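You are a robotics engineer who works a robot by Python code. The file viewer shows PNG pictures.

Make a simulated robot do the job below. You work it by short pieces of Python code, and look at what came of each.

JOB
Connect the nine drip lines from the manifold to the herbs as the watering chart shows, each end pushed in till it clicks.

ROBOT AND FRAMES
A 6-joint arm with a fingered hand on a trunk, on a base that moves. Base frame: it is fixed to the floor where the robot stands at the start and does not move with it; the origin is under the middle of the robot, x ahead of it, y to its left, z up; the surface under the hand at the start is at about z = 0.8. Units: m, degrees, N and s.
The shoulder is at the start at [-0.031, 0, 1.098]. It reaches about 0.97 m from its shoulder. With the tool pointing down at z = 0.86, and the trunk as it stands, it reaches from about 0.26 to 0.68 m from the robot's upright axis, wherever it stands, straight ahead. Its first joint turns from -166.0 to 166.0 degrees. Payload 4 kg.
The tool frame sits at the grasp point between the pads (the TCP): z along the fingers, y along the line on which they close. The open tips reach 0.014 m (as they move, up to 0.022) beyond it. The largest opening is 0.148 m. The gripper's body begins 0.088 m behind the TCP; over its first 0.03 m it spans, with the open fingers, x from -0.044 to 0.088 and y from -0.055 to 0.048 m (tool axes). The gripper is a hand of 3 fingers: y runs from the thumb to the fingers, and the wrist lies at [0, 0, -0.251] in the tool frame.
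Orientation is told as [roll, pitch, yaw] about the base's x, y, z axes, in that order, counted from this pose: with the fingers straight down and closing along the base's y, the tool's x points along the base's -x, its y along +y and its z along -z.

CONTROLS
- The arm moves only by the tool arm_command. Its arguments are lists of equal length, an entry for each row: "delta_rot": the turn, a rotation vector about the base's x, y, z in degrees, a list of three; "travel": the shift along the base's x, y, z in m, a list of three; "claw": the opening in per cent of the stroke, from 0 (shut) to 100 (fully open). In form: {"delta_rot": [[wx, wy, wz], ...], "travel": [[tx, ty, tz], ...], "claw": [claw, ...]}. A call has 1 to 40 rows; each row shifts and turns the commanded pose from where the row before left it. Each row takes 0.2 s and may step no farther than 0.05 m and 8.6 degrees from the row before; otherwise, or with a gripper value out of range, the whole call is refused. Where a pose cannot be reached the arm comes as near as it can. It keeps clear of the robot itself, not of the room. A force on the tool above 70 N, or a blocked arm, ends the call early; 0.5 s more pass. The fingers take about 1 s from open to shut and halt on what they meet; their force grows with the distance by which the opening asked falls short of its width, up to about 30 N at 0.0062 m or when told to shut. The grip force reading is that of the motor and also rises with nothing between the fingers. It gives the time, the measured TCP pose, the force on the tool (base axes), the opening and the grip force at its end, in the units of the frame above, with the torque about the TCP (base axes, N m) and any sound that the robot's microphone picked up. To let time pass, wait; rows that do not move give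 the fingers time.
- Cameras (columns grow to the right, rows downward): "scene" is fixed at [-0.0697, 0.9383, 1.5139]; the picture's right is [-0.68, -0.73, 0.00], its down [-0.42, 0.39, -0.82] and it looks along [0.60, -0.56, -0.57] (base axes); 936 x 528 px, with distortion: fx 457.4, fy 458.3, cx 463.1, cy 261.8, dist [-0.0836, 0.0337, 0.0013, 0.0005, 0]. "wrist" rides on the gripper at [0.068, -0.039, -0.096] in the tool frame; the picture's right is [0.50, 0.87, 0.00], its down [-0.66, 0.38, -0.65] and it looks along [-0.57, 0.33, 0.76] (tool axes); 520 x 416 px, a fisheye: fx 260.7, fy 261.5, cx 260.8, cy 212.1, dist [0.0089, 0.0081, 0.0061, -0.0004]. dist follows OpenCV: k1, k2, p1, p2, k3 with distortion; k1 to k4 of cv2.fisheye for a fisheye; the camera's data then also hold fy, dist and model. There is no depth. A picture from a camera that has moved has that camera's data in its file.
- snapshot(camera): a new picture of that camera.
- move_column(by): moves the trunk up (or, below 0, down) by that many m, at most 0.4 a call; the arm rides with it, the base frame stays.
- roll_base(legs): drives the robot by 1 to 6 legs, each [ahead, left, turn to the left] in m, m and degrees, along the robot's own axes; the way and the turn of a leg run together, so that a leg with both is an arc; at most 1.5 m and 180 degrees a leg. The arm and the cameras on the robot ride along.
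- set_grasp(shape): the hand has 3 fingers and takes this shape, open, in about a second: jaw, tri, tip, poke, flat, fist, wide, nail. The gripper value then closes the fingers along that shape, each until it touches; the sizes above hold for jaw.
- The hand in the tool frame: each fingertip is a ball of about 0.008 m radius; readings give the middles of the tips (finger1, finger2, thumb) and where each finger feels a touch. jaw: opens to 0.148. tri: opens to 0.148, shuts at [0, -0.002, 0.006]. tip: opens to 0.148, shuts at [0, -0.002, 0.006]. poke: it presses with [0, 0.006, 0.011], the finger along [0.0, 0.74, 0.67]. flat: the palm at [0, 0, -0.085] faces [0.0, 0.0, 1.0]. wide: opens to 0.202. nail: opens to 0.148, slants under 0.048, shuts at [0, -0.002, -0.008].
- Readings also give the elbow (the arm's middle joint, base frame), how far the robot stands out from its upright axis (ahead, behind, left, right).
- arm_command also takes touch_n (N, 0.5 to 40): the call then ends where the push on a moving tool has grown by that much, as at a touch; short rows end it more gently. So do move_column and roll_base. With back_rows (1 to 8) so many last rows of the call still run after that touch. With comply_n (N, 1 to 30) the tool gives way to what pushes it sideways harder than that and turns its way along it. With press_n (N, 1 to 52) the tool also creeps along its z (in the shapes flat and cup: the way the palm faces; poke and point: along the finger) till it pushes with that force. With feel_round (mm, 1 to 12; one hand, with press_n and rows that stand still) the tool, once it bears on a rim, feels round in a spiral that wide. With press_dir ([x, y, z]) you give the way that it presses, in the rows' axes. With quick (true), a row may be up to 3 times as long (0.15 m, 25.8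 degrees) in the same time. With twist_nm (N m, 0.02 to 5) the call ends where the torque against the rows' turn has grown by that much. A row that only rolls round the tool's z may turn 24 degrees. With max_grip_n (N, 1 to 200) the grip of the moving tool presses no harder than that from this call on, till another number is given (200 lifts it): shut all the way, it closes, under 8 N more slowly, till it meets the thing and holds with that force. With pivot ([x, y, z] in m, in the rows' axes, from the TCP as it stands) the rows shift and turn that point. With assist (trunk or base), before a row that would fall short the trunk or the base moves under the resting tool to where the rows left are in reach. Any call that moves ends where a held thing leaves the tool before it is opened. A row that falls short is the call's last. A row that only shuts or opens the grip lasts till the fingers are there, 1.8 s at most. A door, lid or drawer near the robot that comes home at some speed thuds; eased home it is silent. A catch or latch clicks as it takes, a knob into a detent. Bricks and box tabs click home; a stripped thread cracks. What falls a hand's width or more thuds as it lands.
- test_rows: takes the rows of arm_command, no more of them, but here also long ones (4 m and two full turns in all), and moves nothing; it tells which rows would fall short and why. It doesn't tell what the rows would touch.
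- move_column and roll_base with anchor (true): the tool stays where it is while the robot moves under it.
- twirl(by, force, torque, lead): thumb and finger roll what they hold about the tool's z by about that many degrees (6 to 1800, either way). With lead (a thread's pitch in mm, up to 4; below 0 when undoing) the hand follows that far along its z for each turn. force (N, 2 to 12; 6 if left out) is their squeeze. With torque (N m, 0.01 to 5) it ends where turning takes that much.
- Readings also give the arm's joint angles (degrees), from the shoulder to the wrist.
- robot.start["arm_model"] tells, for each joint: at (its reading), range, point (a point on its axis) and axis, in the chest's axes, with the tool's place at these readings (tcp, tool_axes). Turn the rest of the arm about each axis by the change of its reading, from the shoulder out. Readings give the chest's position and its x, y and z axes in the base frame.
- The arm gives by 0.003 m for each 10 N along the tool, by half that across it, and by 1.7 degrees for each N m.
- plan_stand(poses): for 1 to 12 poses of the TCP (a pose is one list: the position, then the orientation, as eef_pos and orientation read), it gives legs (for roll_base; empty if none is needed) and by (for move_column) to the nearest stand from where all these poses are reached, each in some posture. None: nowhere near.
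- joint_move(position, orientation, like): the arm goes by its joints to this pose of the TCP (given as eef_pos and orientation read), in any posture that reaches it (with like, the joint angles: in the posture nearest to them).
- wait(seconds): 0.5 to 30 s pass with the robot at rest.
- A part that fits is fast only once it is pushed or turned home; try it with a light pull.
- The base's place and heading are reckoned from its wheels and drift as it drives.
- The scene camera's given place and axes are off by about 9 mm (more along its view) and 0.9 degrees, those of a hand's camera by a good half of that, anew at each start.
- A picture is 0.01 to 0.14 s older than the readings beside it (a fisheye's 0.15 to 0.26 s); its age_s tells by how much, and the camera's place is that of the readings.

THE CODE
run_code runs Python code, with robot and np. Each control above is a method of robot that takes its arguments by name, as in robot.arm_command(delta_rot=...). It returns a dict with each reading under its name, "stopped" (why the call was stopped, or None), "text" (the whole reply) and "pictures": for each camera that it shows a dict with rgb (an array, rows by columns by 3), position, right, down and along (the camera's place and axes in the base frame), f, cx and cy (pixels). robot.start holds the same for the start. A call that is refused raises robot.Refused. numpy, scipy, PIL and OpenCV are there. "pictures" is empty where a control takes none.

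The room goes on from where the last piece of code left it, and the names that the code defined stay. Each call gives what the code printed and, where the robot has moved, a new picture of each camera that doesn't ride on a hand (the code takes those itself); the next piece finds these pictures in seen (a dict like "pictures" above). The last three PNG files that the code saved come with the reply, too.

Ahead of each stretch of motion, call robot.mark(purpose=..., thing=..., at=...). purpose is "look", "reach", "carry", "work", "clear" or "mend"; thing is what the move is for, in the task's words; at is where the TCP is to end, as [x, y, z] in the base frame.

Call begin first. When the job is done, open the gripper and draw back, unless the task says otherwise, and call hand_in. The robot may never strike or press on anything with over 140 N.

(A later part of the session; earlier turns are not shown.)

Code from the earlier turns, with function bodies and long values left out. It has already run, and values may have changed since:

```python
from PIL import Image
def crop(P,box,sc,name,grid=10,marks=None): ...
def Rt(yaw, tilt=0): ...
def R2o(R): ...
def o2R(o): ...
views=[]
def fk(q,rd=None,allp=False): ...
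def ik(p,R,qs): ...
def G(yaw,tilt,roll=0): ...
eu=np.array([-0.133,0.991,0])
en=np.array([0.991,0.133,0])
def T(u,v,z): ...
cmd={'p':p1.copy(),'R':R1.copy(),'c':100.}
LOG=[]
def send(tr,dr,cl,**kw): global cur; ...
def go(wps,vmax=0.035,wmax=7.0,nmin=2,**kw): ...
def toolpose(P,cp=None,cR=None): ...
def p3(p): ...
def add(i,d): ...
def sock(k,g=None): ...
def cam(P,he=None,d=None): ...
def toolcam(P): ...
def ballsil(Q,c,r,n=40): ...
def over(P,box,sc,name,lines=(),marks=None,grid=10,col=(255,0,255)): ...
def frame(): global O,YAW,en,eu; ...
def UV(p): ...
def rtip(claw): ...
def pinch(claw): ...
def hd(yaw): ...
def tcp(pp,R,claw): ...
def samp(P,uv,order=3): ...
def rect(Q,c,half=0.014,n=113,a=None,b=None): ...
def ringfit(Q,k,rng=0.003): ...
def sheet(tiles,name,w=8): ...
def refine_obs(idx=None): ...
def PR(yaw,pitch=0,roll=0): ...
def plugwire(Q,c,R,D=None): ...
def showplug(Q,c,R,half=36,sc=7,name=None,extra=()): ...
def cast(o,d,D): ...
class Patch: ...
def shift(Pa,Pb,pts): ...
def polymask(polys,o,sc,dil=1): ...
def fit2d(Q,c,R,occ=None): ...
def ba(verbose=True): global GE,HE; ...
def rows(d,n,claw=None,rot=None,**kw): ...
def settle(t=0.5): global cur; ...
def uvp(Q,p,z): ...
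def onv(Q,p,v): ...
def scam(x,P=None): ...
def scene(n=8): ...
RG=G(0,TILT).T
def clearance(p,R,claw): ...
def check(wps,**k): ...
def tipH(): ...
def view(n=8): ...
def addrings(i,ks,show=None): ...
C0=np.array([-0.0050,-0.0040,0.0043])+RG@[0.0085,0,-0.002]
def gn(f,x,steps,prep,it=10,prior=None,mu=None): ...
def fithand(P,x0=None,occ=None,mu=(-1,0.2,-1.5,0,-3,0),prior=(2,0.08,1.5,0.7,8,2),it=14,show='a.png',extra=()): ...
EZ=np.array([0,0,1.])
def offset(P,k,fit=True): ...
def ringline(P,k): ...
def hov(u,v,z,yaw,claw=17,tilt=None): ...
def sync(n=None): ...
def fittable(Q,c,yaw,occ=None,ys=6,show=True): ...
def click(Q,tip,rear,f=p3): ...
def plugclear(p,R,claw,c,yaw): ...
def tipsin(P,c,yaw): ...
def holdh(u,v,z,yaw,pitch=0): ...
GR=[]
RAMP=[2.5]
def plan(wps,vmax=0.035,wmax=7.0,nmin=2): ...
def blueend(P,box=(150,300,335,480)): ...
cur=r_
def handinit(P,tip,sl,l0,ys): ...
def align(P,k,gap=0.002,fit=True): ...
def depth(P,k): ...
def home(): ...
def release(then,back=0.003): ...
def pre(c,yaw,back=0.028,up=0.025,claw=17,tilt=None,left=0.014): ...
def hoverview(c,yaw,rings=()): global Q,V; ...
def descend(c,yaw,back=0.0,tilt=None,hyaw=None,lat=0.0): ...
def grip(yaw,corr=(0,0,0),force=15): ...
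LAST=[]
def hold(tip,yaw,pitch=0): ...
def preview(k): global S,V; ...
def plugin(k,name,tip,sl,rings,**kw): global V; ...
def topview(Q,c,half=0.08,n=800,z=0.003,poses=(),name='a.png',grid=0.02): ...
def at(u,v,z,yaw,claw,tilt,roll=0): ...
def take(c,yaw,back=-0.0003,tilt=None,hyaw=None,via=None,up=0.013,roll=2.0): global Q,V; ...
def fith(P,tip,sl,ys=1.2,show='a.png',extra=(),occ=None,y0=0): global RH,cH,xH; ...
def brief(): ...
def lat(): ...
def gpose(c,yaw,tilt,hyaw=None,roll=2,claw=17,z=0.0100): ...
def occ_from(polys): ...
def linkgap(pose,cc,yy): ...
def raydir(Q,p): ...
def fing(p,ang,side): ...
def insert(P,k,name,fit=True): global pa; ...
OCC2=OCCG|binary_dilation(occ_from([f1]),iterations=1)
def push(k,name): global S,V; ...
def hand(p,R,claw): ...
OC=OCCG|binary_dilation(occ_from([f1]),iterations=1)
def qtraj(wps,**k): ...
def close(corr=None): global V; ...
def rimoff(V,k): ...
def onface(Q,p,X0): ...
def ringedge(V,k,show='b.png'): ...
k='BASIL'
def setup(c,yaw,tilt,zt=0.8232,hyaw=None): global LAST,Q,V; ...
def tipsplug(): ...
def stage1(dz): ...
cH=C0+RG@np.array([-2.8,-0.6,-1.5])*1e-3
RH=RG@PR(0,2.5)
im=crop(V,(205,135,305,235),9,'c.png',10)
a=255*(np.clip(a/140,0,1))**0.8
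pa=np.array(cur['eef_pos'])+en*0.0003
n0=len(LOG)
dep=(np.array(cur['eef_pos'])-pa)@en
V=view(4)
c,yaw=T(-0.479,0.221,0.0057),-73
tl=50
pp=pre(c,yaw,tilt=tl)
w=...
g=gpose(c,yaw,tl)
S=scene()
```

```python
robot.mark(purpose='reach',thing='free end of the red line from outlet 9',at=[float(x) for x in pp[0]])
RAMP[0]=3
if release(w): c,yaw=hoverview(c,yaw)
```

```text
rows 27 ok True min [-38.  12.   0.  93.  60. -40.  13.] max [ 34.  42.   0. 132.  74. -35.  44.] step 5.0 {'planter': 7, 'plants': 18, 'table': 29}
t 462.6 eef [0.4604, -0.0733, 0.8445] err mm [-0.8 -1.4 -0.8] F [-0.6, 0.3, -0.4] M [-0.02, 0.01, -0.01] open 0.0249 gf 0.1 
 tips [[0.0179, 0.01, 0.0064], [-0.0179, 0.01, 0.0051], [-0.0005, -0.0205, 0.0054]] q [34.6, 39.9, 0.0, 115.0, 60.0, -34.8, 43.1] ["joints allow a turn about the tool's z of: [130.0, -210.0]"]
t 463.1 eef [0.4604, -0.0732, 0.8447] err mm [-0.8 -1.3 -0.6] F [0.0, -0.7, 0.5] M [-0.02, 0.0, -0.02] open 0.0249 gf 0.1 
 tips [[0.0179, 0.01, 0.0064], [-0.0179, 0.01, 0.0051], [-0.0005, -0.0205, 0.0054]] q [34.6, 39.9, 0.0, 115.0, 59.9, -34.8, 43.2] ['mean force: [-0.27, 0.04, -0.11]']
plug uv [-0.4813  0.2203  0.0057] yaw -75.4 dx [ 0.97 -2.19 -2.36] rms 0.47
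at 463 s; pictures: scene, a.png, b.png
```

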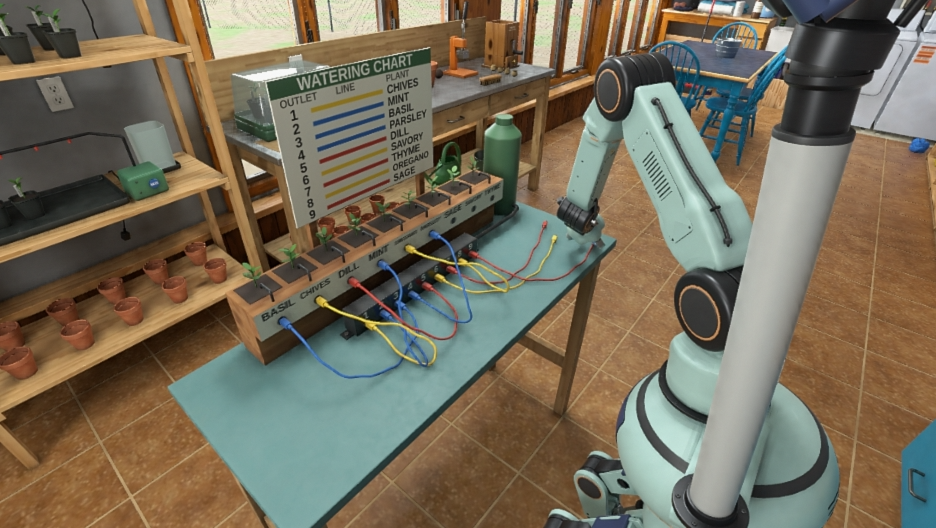

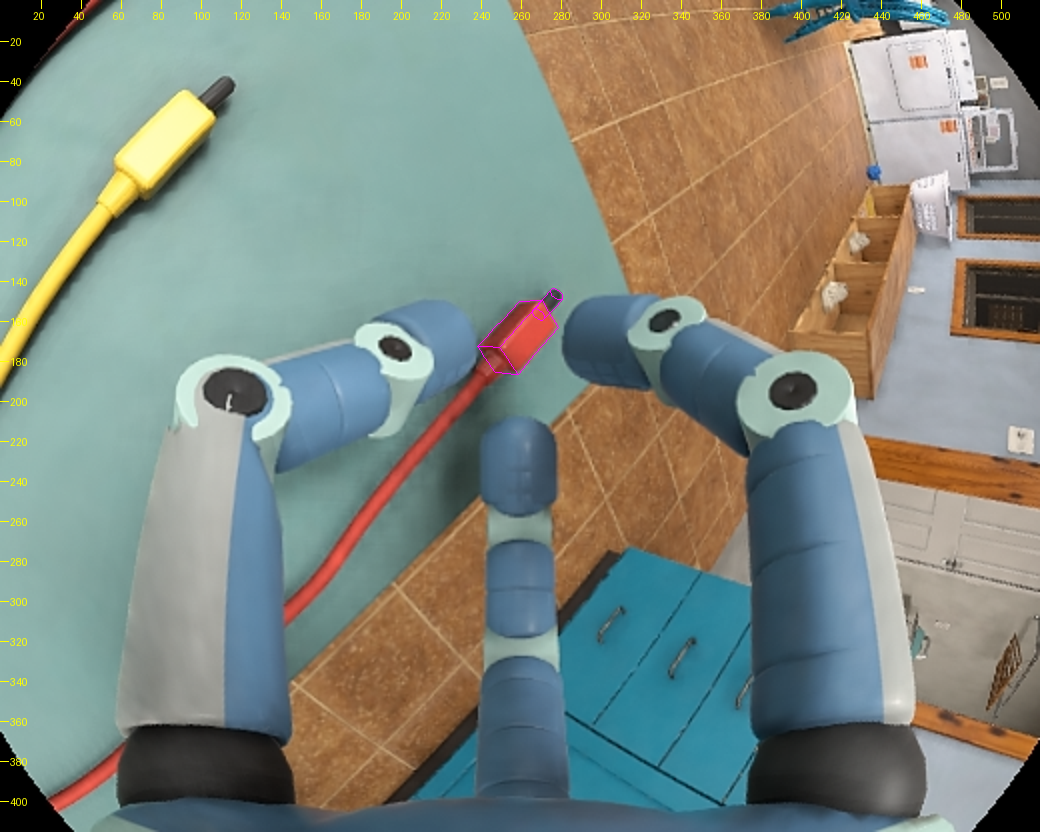

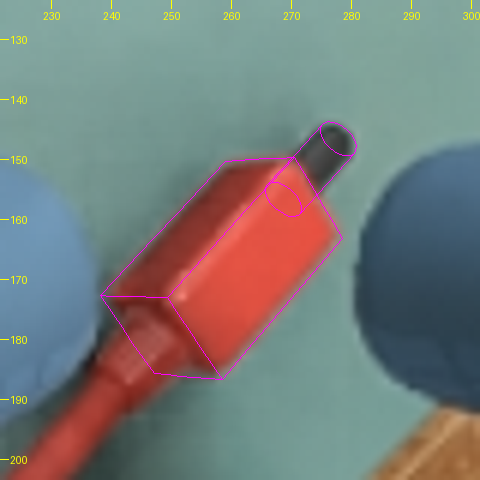

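```python
def take2(c,yaw,tilt=50,hyaw=None):
    global V
    r_=setup(c,yaw,tilt,0.8228,hyaw)
    if r_ is None: return
    d=PR(LAST[1])@np.array(LAST[2])*1e-3; h=tipsplug().mean()
    err=cur['eef_pos'][2]-cmd['p'][2]
    dz=(h-8.2)*1e-3-max(err,0)*0.6
    print('corr',LAST[2].round(1),'dz',round(dz*1e3,1))
    if np.abs(LAST[2]).max()>4 or not 0.001<dz<0.005 or any(t_ is not None for t_ in (cur.get('touch') or [])): print('NOT closing'); return
    send([d*0.8-EZ*dz*0.25,d*0.2-EZ*dz*0.35,-EZ*dz*0.4,EZ*0,EZ*0],np.zeros((5,3)),[13.5,10.5,10.5,0,0],max_grip_n=15); brief()
    GR.clear(); GR.append((cur['fingertips'],cur.get('touch')))
    print('tips in grip frame',((np.array(cur['fingertips'])-C0)@RG*1e3).round(1).tolist())
    V=view(4); crop(V,(200,130,300,230),8,'b.png',10)
RAMP[0]=2.5; take2(c,yaw,50)
```

```text
rows 6 ok True min [ 34.  40.   0. 111.  56. -36.  44.] max [ 38.  44.   0. 115.  60. -34.  48.] step 1.0 {'table': 6}
t 464.7 eef [0.4579, -0.107, 0.8212] err mm [ 1.1 -1.7 -1.6] F [0.0, -0.2, 0.0] M [0.03, -0.01, 0.01] open 0.0249 gf 0.0 
 tips [[0.0179, 0.01, 0.0064], [-0.0179, 0.01, 0.0051], [-0.0005, -0.0205, 0.0054]] q [37.8, 44.6, 0.0, 110.9, 56.1, -34.5, 47.6] ["joints allow a turn about the tool's z of: [120.0, -220.0]"]
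t 465.2 eef [0.4579, -0.1068, 0.8215] err mm [ 1.1 -1.5 -1.3] F [0.1, 0.4, 0.0] M [0.0, 0.02, 0.04] open 0.0249 gf 0.0 
 tips [[0.0179, 0.01, 0.0064], [-0.0179, 0.01, 0.0051], [-0.0005, -0.0205, 0.0054]] q [37.8, 44.6, 0.0, 110.9, 56.1, -34.5, 47.6] ['mean force: [0.02, 0.28, 0.12]']
plug uv [-0.4821  0.2194  0.0057] yaw -74.6 dx [ 0.98 -0.68  0.76] rms 0.67
tips in plug frame [[14.8, -0.1, 27.3], [-6.4, -17.0, 4.0], [-5.9, 18.1, 4.7]] mid [-6.2  0.5  4.3]
side tips above table [ 9.6 10.4] touch None
corr [-0.  -0.3  0. ] dz 1.8
t 467.4 eef [0.4578, -0.1049, 0.8217] err mm [1.3 0.4 0.7] F [0.0, -0.1, 1.2] M [-0.02, 0.01, -0.02] open 0.0122 gf 10.1 
 tips [[0.0015, 0.0007, 0.0005], [-0.0094, 0.0079, 0.0046], [0.0003, -0.0126, 0.0049]] q [37.7, 44.7, 0.0, 111.0, 56.0, -34.6, 47.8] ['mean force: [-0.28, -0.09, 0.28]', 'touch: [[-0.0037, 0.0015, 0.0059], [-0.0074, 0.0036, 0.0042], [-0.002, -0.0073, 0.0039]]', "joints allow a turn about the tool's z of: [120.0, -220.0]"]
tips in grip frame [[-7.5, -0.8, 10.8], [-7.1, -12.5, 3.7], [-7.8, 10.1, 1.9]]
at 467 s; pictures: scene, c.png, b.png
```

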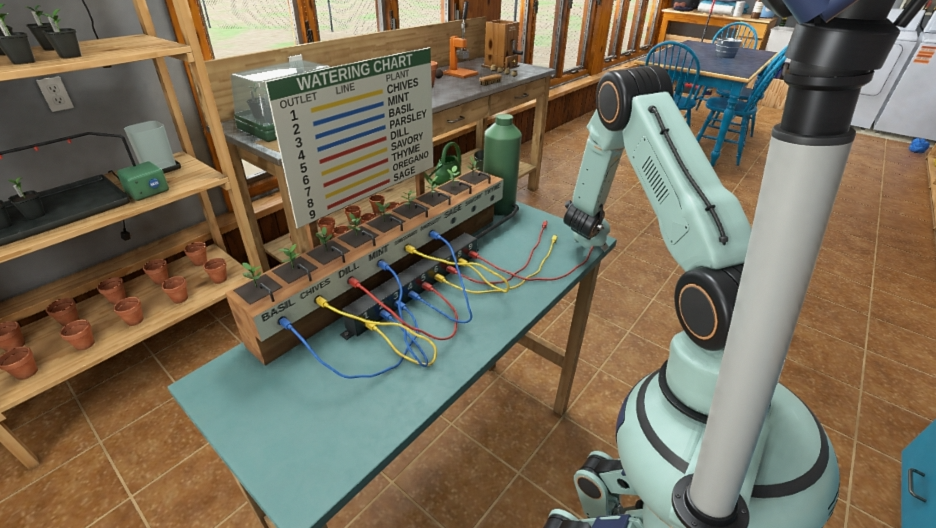

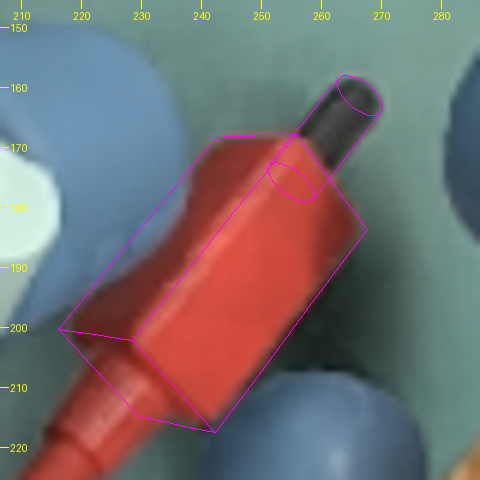

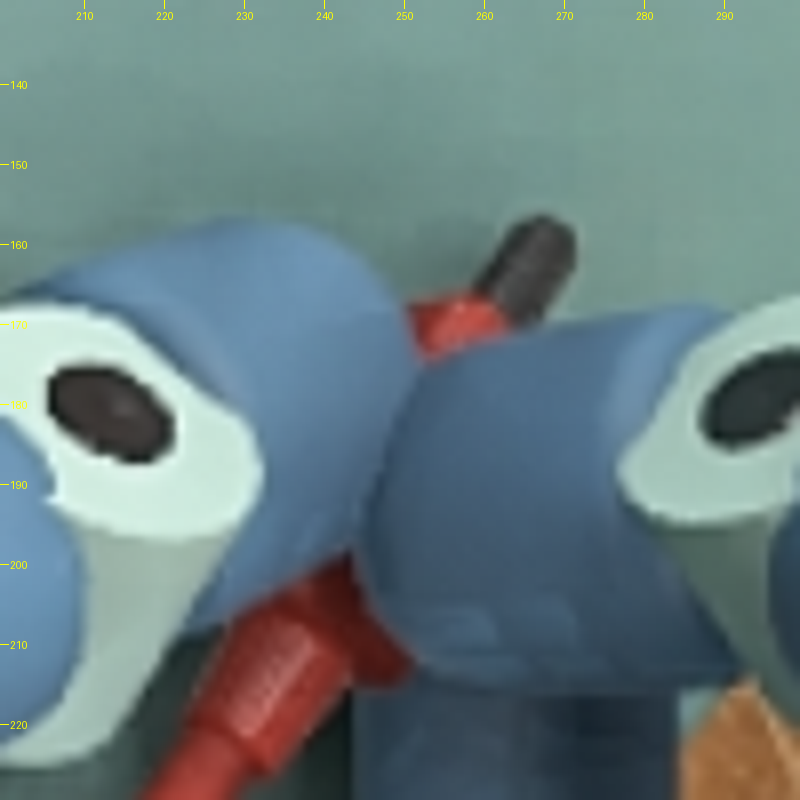

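```python
k='SAGE'
V=view(8); fith(V,(267.5,159.8),(227.5,222.5),ys=3,occ=OCC2); print([((np.array(t_)-cH)@RH*1e3).round(1) for t_ in cur['touch'] if t_ is not None],((np.array(cur['fingertips'])-cH)@RH*1e3).round(1).tolist())
Q=cam(V); print('plug centre',UV(Q['tp2']+Q['tR2']@cH).round(4)); tipsplug()
```

```text
lat -1.54 init [-3.1 -1.5 -1.8  2.3  2.2  0. ] inhand [-3.12 -1.54 -1.73  1.87  2.1  -1.35] rms 0.45 tip [19.65 -0.62 -0.89] px [[267.9 159.8]]
[array([-1.8, -2.8,  6.2]), array([-4.6, -6.4,  5.3]), array([-4.8,  5.8,  5.1])] [[-3.9, 0.4, 12.7], [-4.2, -11.1, 5.3], [-4.2, 11.5, 4.1]]
plug centre [-0.4811  0.2198  0.0087]
side tips above table [15.2 14.3] touch [[-0.0037, 0.0015, 0.0059], [-0.0074, 0.0036, 0.0042], [-0.002, -0.0073, 0.0039]]
at 467 s; pictures: a.png
```

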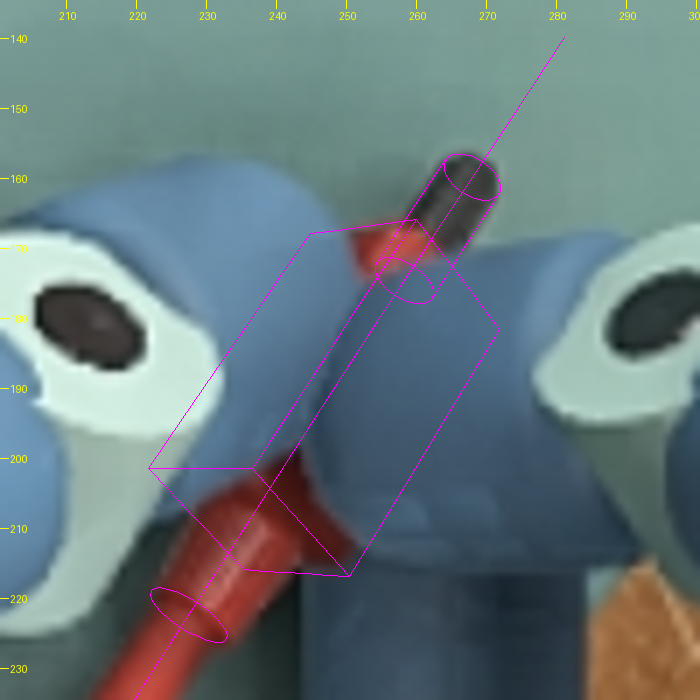

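```python
robot.mark(purpose='mend',thing='grip on the free end of the red line from outlet 9',at=[float(x) for x in np.array(cur['eef_pos'])-EZ*0.0024])
send([EZ*0,-EZ*0.0011,-EZ*0.0010,-EZ*0.0007,EZ*0,EZ*0],np.zeros((6,3)),[15,15,12.7,10.3,0,0],max_grip_n=15); brief()
GR.clear(); GR.append((cur['fingertips'],cur.get('touch')))
print('tips in grip frame',((np.array(cur['fingertips'])-C0)@RG*1e3).round(1).tolist())
V=view(6); crop(V,(200,130,300,230),8,'b.png',10)
```

```text
t 470.0 eef [0.4573, -0.1052, 0.8175] err mm [ 0.8  0.1 -0.7] F [-0.3, -0.6, 1.2] M [0.0, 0.0, 0.0] open 0.0141 gf 10.8 
 tips [[0.0023, 0.0017, 0.0007], [-0.0096, 0.0074, 0.0038], [0.0, -0.013, 0.0043]] q [37.7, 45.1, 0.0, 110.9, 55.7, -34.8, 48.2] ['mean force: [-0.12, -0.31, 0.62]', 'touch: [[-0.0007, 0.0055, 0.0096], [-0.0083, 0.0026, 0.0043], [-0.0023, -0.0078, 0.0051]]', "joints allow a turn about the tool's z of: [120.0, -220.0]"]
tips in grip frame [[-6.7, -1.3, 11.7], [-8.0, -12.2, 3.7], [-8.6, 10.3, 1.9]]
at 470 s; pictures: scene, b.png
```

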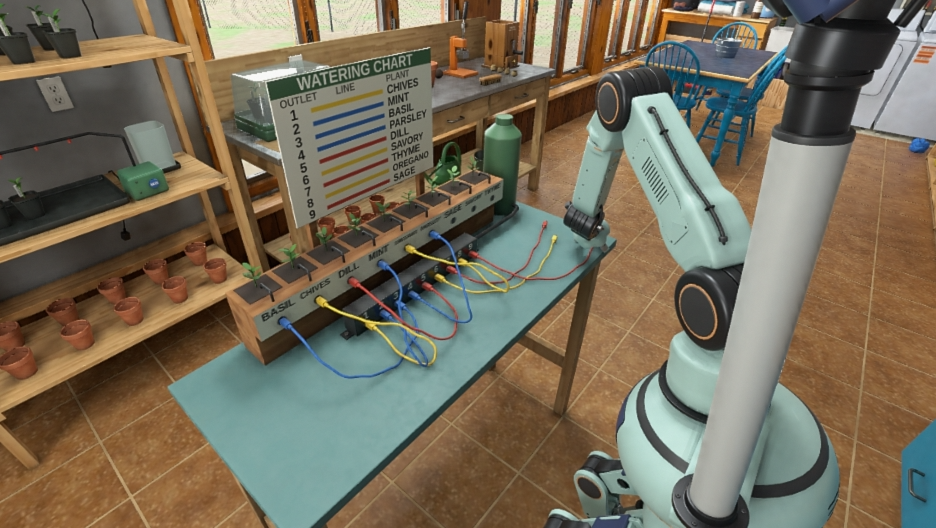

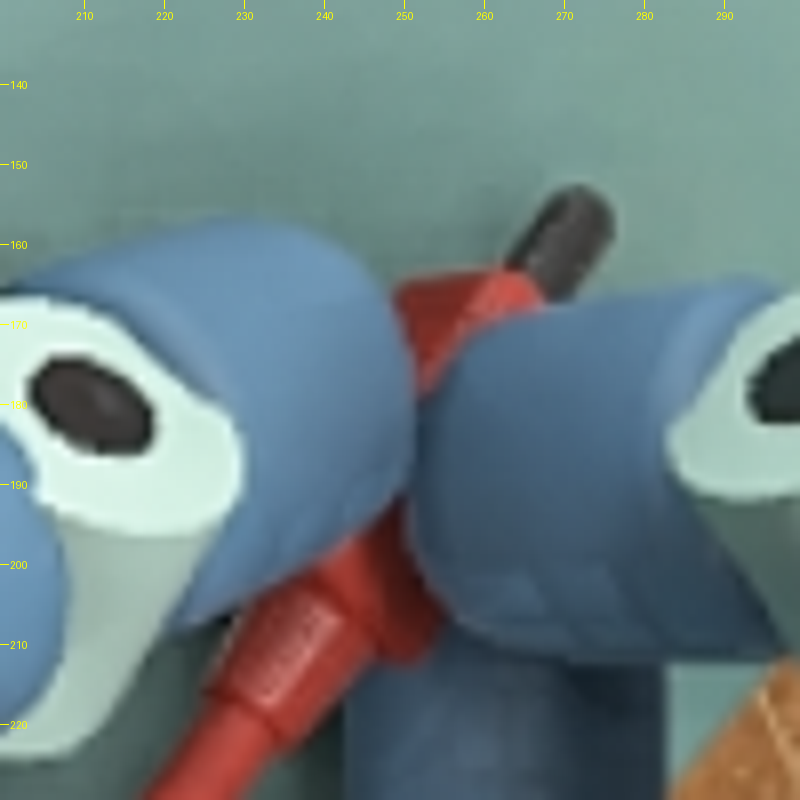

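```python
fith(V,(272,156),(230.5,220),ys=3); tp_=((np.array(cur['fingertips'])-cH)@RH*1e3); print(tp_.round(1).tolist())
if tp_[1:,2].mean()<4.1:
    sync(); cH=C0+RG@np.array([-1.0,-0.8,-1.0])*1e-3; RH=RG@PR(0,2.5)
    w=[holdh(-0.468,0.215,0.04,-70,-4),holdh(-0.385,0.19,0.15,-46,8),holdh(-0.255,0.12,0.235,-15,14),holdh(-0.175,0.03,0.21,4,7),holdh(-0.17,-0.004,0.137,6.5,-2),hold(sock(k)-0.013*en,YAW)]
    RAMP[0]=3.5; ok=check(w); print(qtraj(w)[::2])
    if ok:
        robot.mark(purpose='carry',thing='red line from outlet 9 to the sage socket',at=[float(x) for x in w[-1][0]])
        go(w); RAMP[0]=2.5; GR.append((cur['fingertips'],cur.get('touch'))); preview(k); GR.append((cur['fingertips'],cur.get('touch')))
```

```text
lat -1.22 init [-1.7 -1.2  0.3  3.6  4.9  0. ] inhand [-1.55 -1.22  0.26  2.56  4.2  -2.97] rms 0.55 tip [21.17  0.11  1.93] px [[272.5 156.4]]
[[-4.3, -0.8, 11.7], [-6.7, -11.2, 3.4], [-6.4, 11.4, 2.7]]
rows 18 ok True min [ 22.  12.   0. 111. -36. -55.  48.] max [ 38.  45.   0. 143.  56. -35.  82.] step 9.0 {'planter': 28, 'table': 3}
[[ 38.  45.   0. 111.  56. -35.  48.]
 [ 36.  41.   0. 116.  51. -39.  50.]
 [ 35.  33.   0. 127.  34. -46.  58.]
 [ 34.  25.   0. 137.  20. -54.  61.]
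 [ 34.  17.   0. 142.   5. -54.  65.]
 [ 32.  12.   0. 143.  -9. -55.  68.]
 [ 28.  13.   0. 137. -19. -49.  71.]
 [ 25.  18.   0. 127. -32. -42.  79.]
 [ 23.  27.   0. 119. -36. -35.  82.]
 [ 22.  32.   0. 116. -34. -35.  80.]]
t 474.1 eef [0.6523, 0.2249, 0.9195] err mm [ 1.  -0.4  0.4] F [0.8, 0.0, 0.1] M [-0.01, 0.0, 0.0] open 0.0138 gf 15.1 
 tips [[0.0014, 0.0012, 0.0002], [-0.0101, 0.0072, 0.0042], [0.0009, -0.0119, 0.0043]] q [22.2, 31.7, 0.0, 115.4, -34.4, -34.9, 80.3] ['touch: [[-0.0037, 0.0017, 0.006], [-0.0079, 0.0032, 0.0042], [-0.0018, -0.0072, 0.0051]]', "joints allow a turn about the tool's z of: [90.0, -250.0]"]
t 474.6 eef [0.6525, 0.2249, 0.9198] err mm [ 1.2 -0.4  0.7] F [0.0, 0.1, -0.9] M [0.0, 0.02, -0.02] open 0.0134 gf 15.1 
 tips [[0.0027, 0.0009, -0.0001], [-0.0101, 0.0072, 0.0042], [0.0009, -0.0119, 0.0043]] q [22.2, 31.7, 0.0, 115.4, -34.4, -34.8, 80.3] ['mean force: [0.22, -0.16, -0.14]', 'touch: [[-0.0026, 0.0021, 0.0066], [-0.0079, 0.0032, 0.0039], [-0.0014, -0.0081, 0.0045]]']
at 475 s; pictures: scene, b.png, a.png
```

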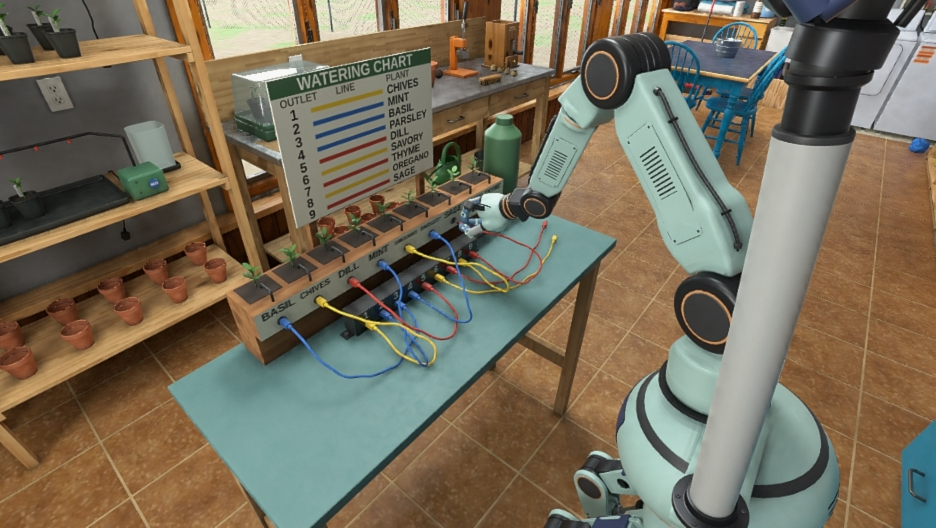

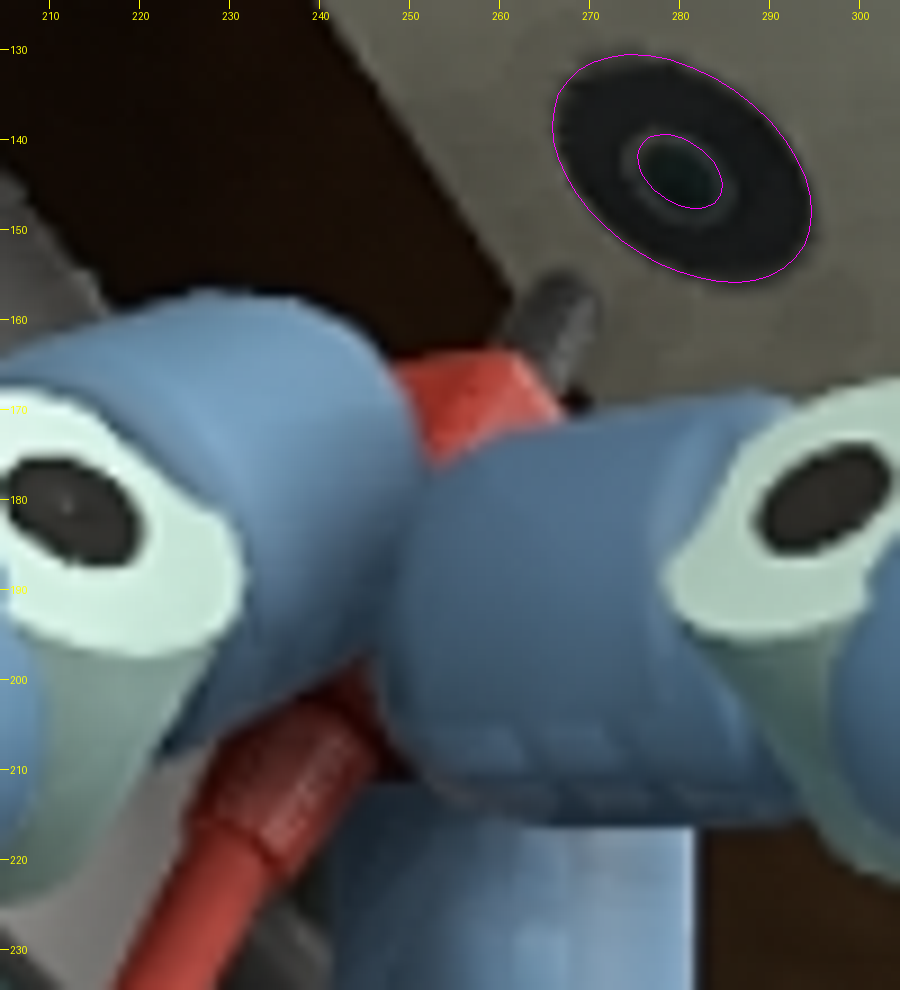

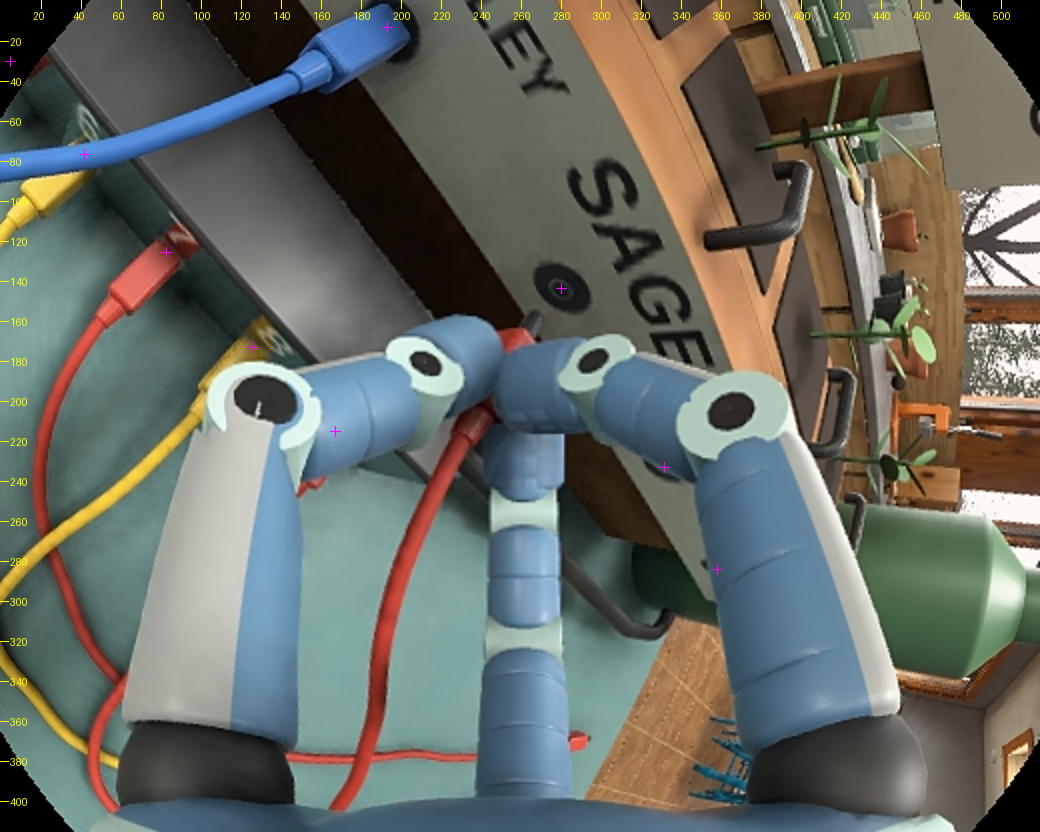

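```python
addrings(len(views)-1,['SAGE']); ba(False); fith(V,(266.7,158),(230.7,218.5),ys=2.5,occ=OCC2,extra=ringline(V,k)); print(offset(V,k)); print(((np.array(cur['fingertips'])-cH)@RH*1e3).round(1).tolist())
```

```text
SAGE [-0.28  0.06]; 
lat -1.3 init [-1.  -1.3 -2.   1.4 -2.   0. ] inhand [-0.99 -1.3  -1.68  0.77 -1.23 -0.14] rms 0.4 tip [21.8  -0.89 -2.17] px [[268.1 157.9]]
socket SAGE - tip (in,left,up) mm [12.36 -0.12  1.55] ring res [ 0.   -0.01  0.  ] plug yaw 0.9 pitch -3.8
[ 0.0124 -0.0001  0.0015]
[[-6.7, 0.9, 13.6], [-7.2, -11.0, 4.6], [-6.8, 11.1, 4.5]]
at 475 s; pictures: a.png
```

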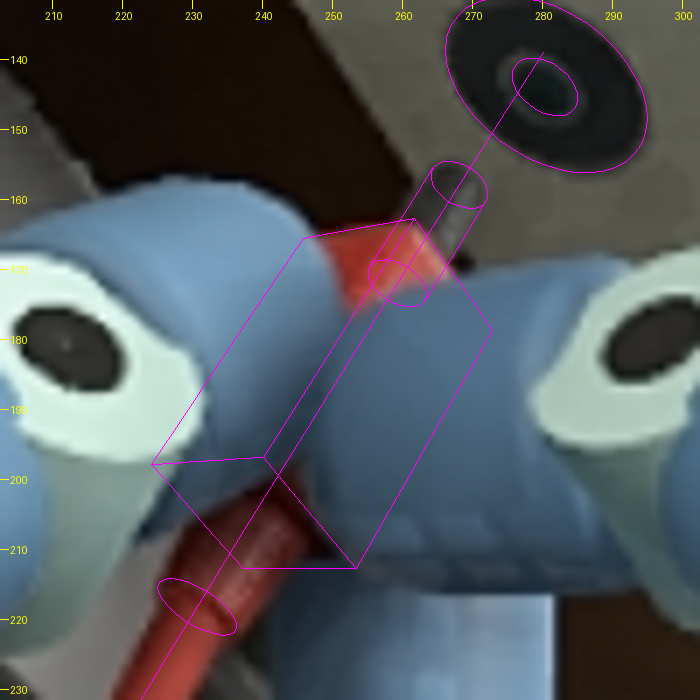

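```python
push(k,'red line from outlet 9 into the sage socket')
```

```text
shift [ 8.   1.3 -0.5] turn [ 0.4 -3.8 -0.9]
left over (left,up) -1.6 0.2 gap 1.3
t 477.9 eef [0.665, 0.2271, 0.9188] err mm [0. 0. 0.] F [-0.3, 0.5, 0.0] M [-0.01, 0.0, 0.04] open 0.0141 gf 15.2 
 tips [[0.0024, 0.001, 0.0009], [-0.0101, 0.0072, 0.0042], [0.0003, -0.0129, 0.0038]] q [21.7, 34.1, 0.0, 114.4, -29.4, -39.3, 76.7] ['touch: [[-0.002, 0.0008, 0.0059], [-0.0071, 0.0018, 0.0046], [-0.0012, -0.0079, 0.0034]]', "joints allow a turn about the tool's z of: [90.0, -250.0]", "stopped in row 7: the force on the tool changed by as much as was asked; the commanded pose now lies on the row's line, as far along as the tool got"]
depth about 1.6
no snap
at 478 s; pictures: scene, b.png, c.png
```

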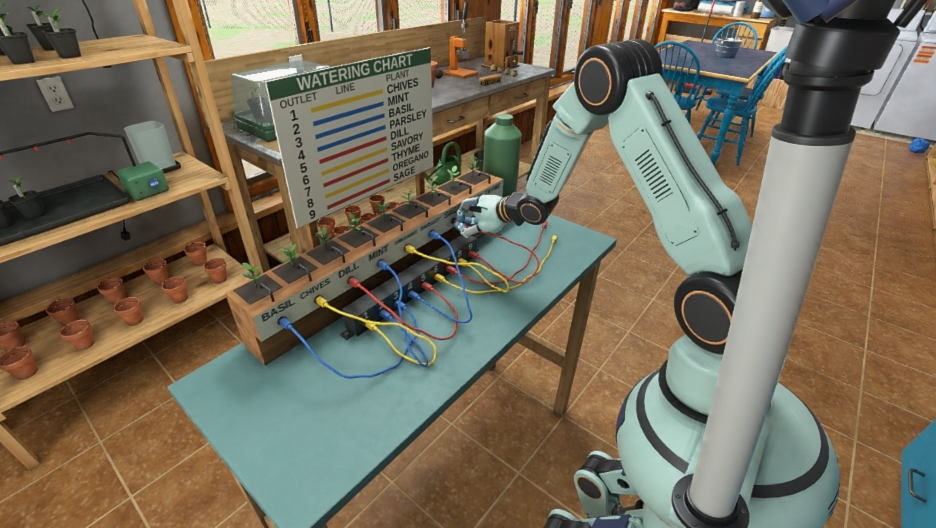

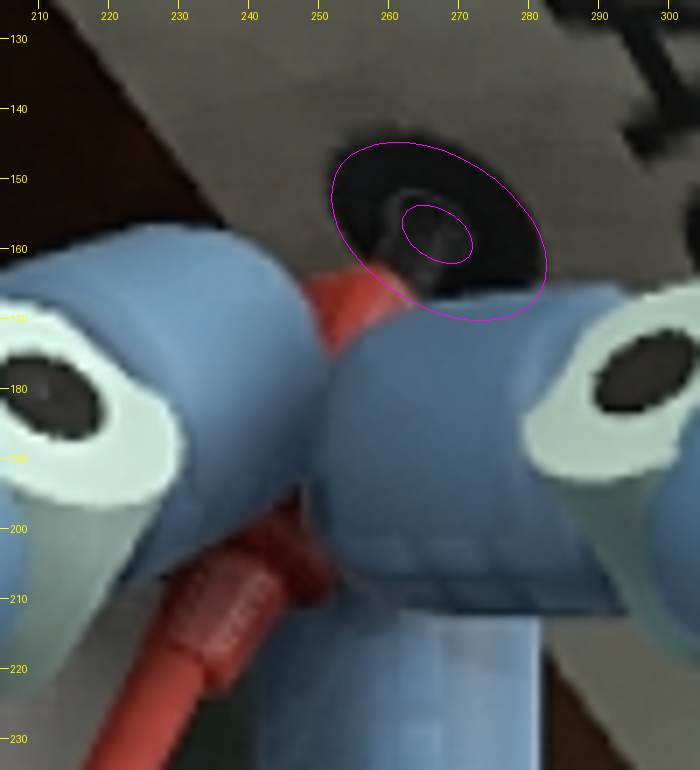

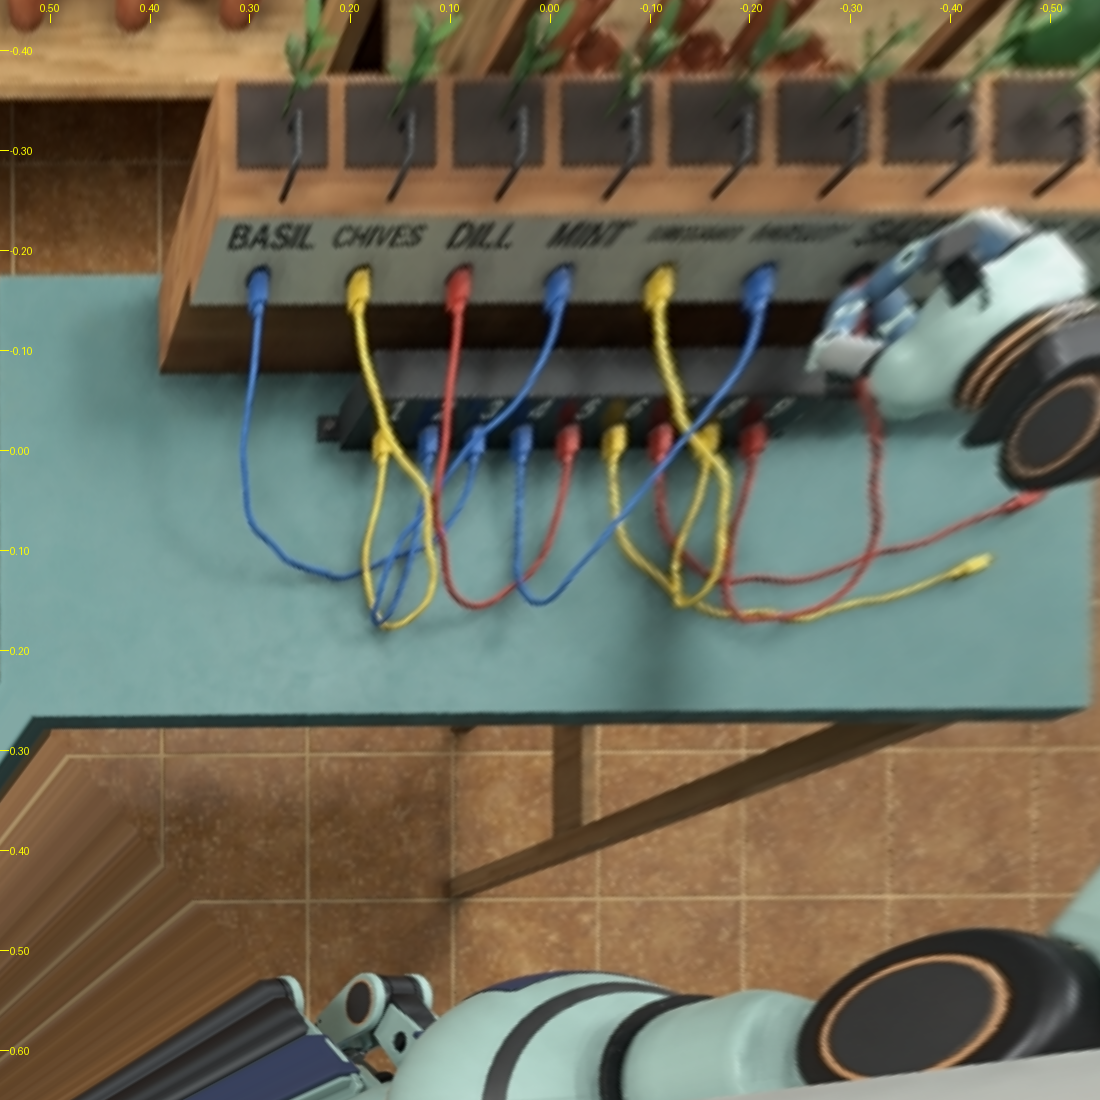

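```python
GR.append((cur['fingertips'],cur.get('touch')))
V=view(14); im=crop(V,(240,135,295,185),16,None,5)
a=np.array(im).astype(float); a=255*(np.clip(a/110,0,1))**0.8; Image.fromarray(a.astype(np.uint8)).save('c.png')
fith(V,(265,157),(231,220),ys=2.5,occ=OC); o=ringedge(V,k)
```

```text
lat -0.78 init [-2.  -0.8 -1.3  3.2 -2.9  0. ] inhand [-1.83 -0.78 -1.26  1.37 -3.62 -0.83] rms 0.43 tip [20.92 -0.07 -2.7 ] px [[266. 158.]]
score 34.9 shift 0.5 0.0
socket - tip [-0.42  0.67  1.  ]
at 478 s; pictures: c.png, a.png, b.png
```

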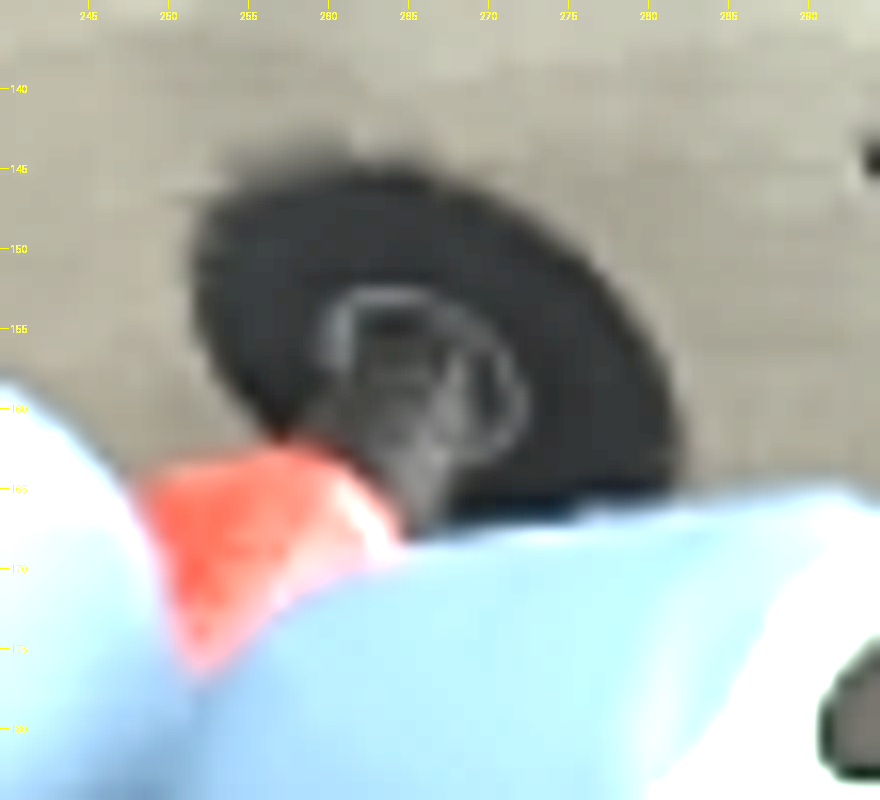

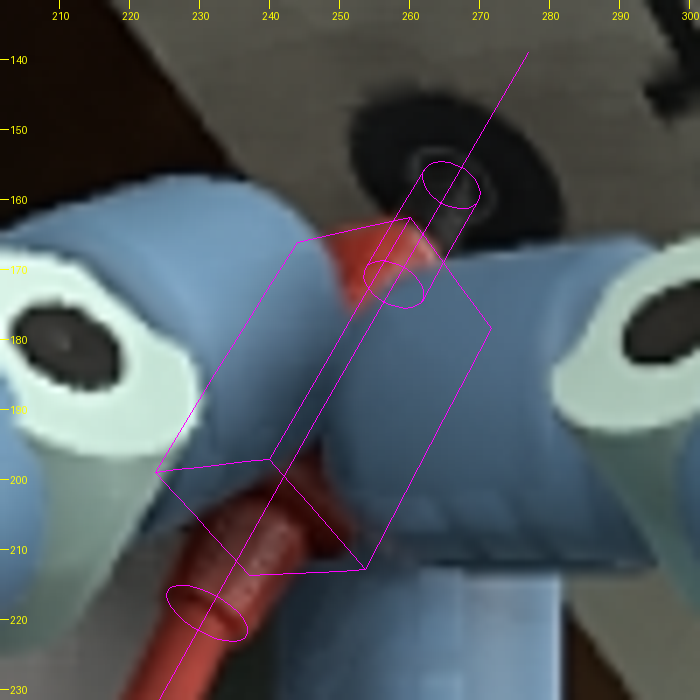

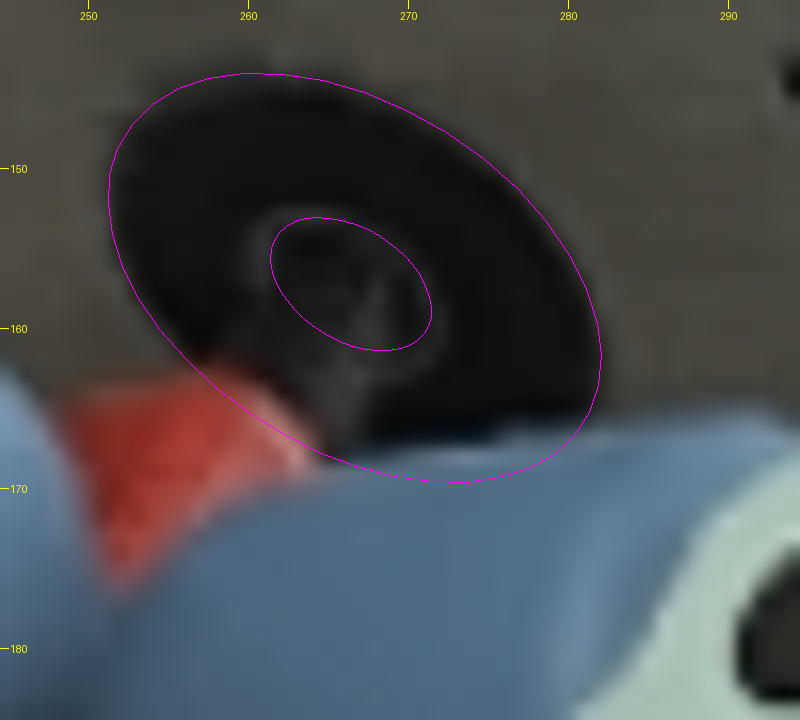

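```python
def again(k,name,o=(0,0)):
    global pa,V
    pa=np.array(cur['eef_pos'])
    robot.mark(purpose='work',thing=name,at=[float(x) for x in pa+en*0.011])
    n0=len(LOG); rows(en*0.0065+eu*o[0]+EZ*o[1],5,touch_n=8); dep=(np.array(cur['eef_pos'])-pa)@en; print('depth',dep*1e3)
    if dep>0.0024: home()
    print('SNAP' if any('snap' in t for t in LOG[n0:]) else 'no snap')
    V=view(4); over(V,(205,125,305,235),7,'b.png',ringline(V,k))
again(k,'red line from outlet 9 into the sage socket',(0.0003,0.0006))
```

```text
t 479.9 eef [0.6691, 0.2272, 0.9211] err mm [-2.3 -0.9  1.7] F [-4.2, -0.5, 0.8] M [0.0, 0.0, 0.0] open 0.0146 gf 14.9 
 tips [[0.0011, 0.001, -0.0002], [-0.0101, 0.0072, 0.0042], [0.0003, -0.0129, 0.0038]] q [21.3, 34.2, 0.0, 113.5, -29.4, -38.5, 77.0] ['touch: [[-0.0035, 0.0016, 0.0071], [-0.008, 0.0019, 0.0038], [-0.0019, -0.0077, 0.0043]]', "joints allow a turn about the tool's z of: [90.0, -250.0]"]
depth 4.085516377904611
t 482.2 eef [0.6772, 0.2275, 0.9197] err mm [-5.4 -1.9  0.3] F [-13.3, -0.2, 1.9] M [0.02, 0.11, 0.05] open 0.0158 gf 15.2 
 tips [[0.001, 0.0002, -0.0004], [-0.0116, 0.0075, 0.0033], [0.0003, -0.0129, 0.0038]] q [21.0, 34.8, 0.0, 111.9, -29.8, -37.2, 77.8] ['touch: [[-0.0037, 0.0005, 0.0059], [-0.0076, 0.0023, 0.0038], [-0.0016, -0.0094, 0.0045]]', "joints allow a turn about the tool's z of: [90.0, -250.0]", 'heard: snap']
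depth about 12.2
SNAP
at 482 s; pictures: scene, b.png
```

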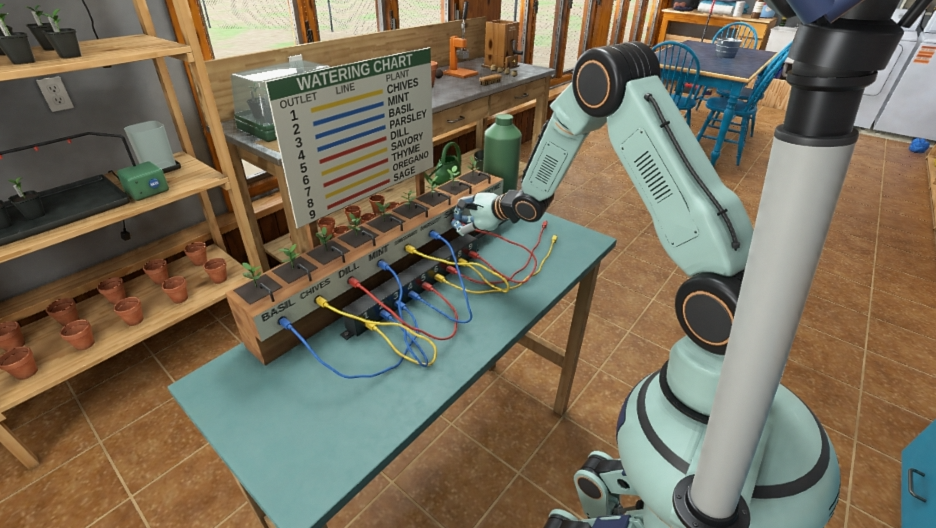

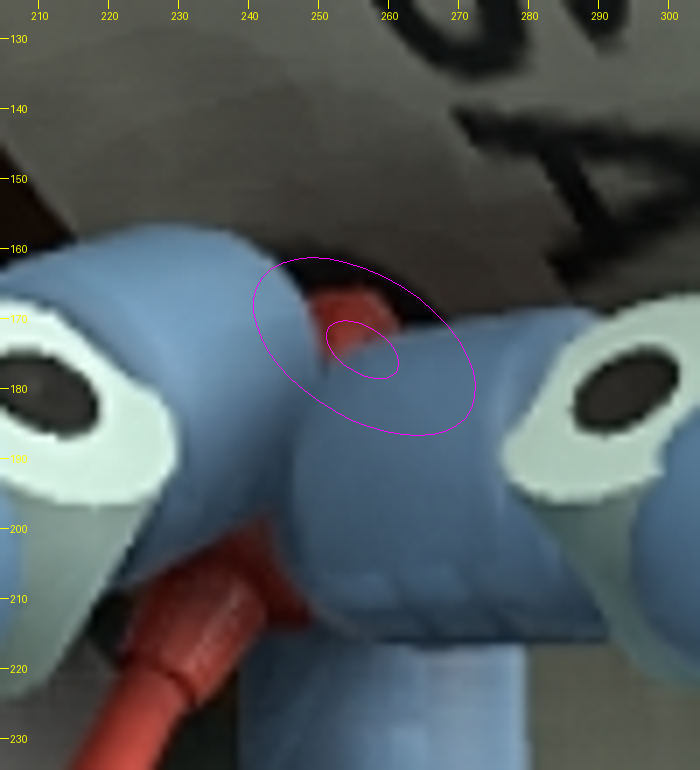

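```python
c,yaw=T(-0.4153,0.1223,0.0057),-64.5
pp=pre(c,yaw,tilt=50)
w=[hov(-0.2,0.02,0.16,-2,tilt=58),hov(-0.29,0.085,0.15,-35,tilt=53),hov(-0.355,0.122,0.085,-60,tilt=50),pp]
RAMP[0]=3; print(qtraj(w)[::2])
robot.mark(purpose='reach',thing='free end of the yellow line from outlet 6',at=[float(x) for x in pp[0]])
if release(w): c,yaw=hoverview(c,yaw)
```

```text
[[ 21.  35.   0. 111. -30. -37.  78.]
 [ 22.  29.   0. 117. -28. -36.  78.]
 [ 24.  23.   0. 123. -18. -33.  73.]
 [ 23.  21.   0. 125.   6. -29.  62.]
 [ 23.  22.   0. 123.  32. -27.  46.]
 [ 23.  27.   0. 120.  53. -30.  37.]
 [ 24.  36.   0. 113.  67. -34.  33.]
 [ 24.  41.   0. 109.  67. -35.  35.]]
rows 13 ok True min [ 22.  21.   0. 109. -27. -48.  33.] max [ 24.  41.   0. 125.  67. -27.  76.] step 14.0 {'planter': 11, 'plants': 21, 'table': 29}
t 486.1 eef [0.5457, 0.0013, 0.8441] err mm [-1.1 -1.3 -1.2] F [0.6, 0.2, -0.5] M [0.0, 0.0, 0.02] open 0.0254 gf 0.2 
 tips [[0.0184, 0.0091, 0.006], [-0.017, 0.0103, 0.0052], [-0.0009, -0.0196, 0.0054]] q [24.5, 41.3, 0.0, 108.9, 67.5, -34.7, 35.2] ["joints allow a turn about the tool's z of: [130.0, -200.0]"]
t 486.6 eef [0.5457, 0.0015, 0.8441] err mm [-1.1 -1.1 -1.2] F [-0.7, -0.7, 0.3] M [-0.03, -0.05, 0.0] open 0.0254 gf 0.0 
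 tips [[0.0184, 0.0091, 0.006], [-0.017, 0.0103, 0.0052], [-0.0009, -0.0196, 0.0054]] q [24.5, 41.2, 0.0, 108.9, 67.4, -34.7, 35.4] ['mean force: [0.07, 0.25, -0.01]']
plug uv [-0.4152  0.122   0.0057] yaw -64.2 dx [0.25 0.12 0.3 ] rms 0.55
at 487 s; pictures: scene, a.png, b.png
```

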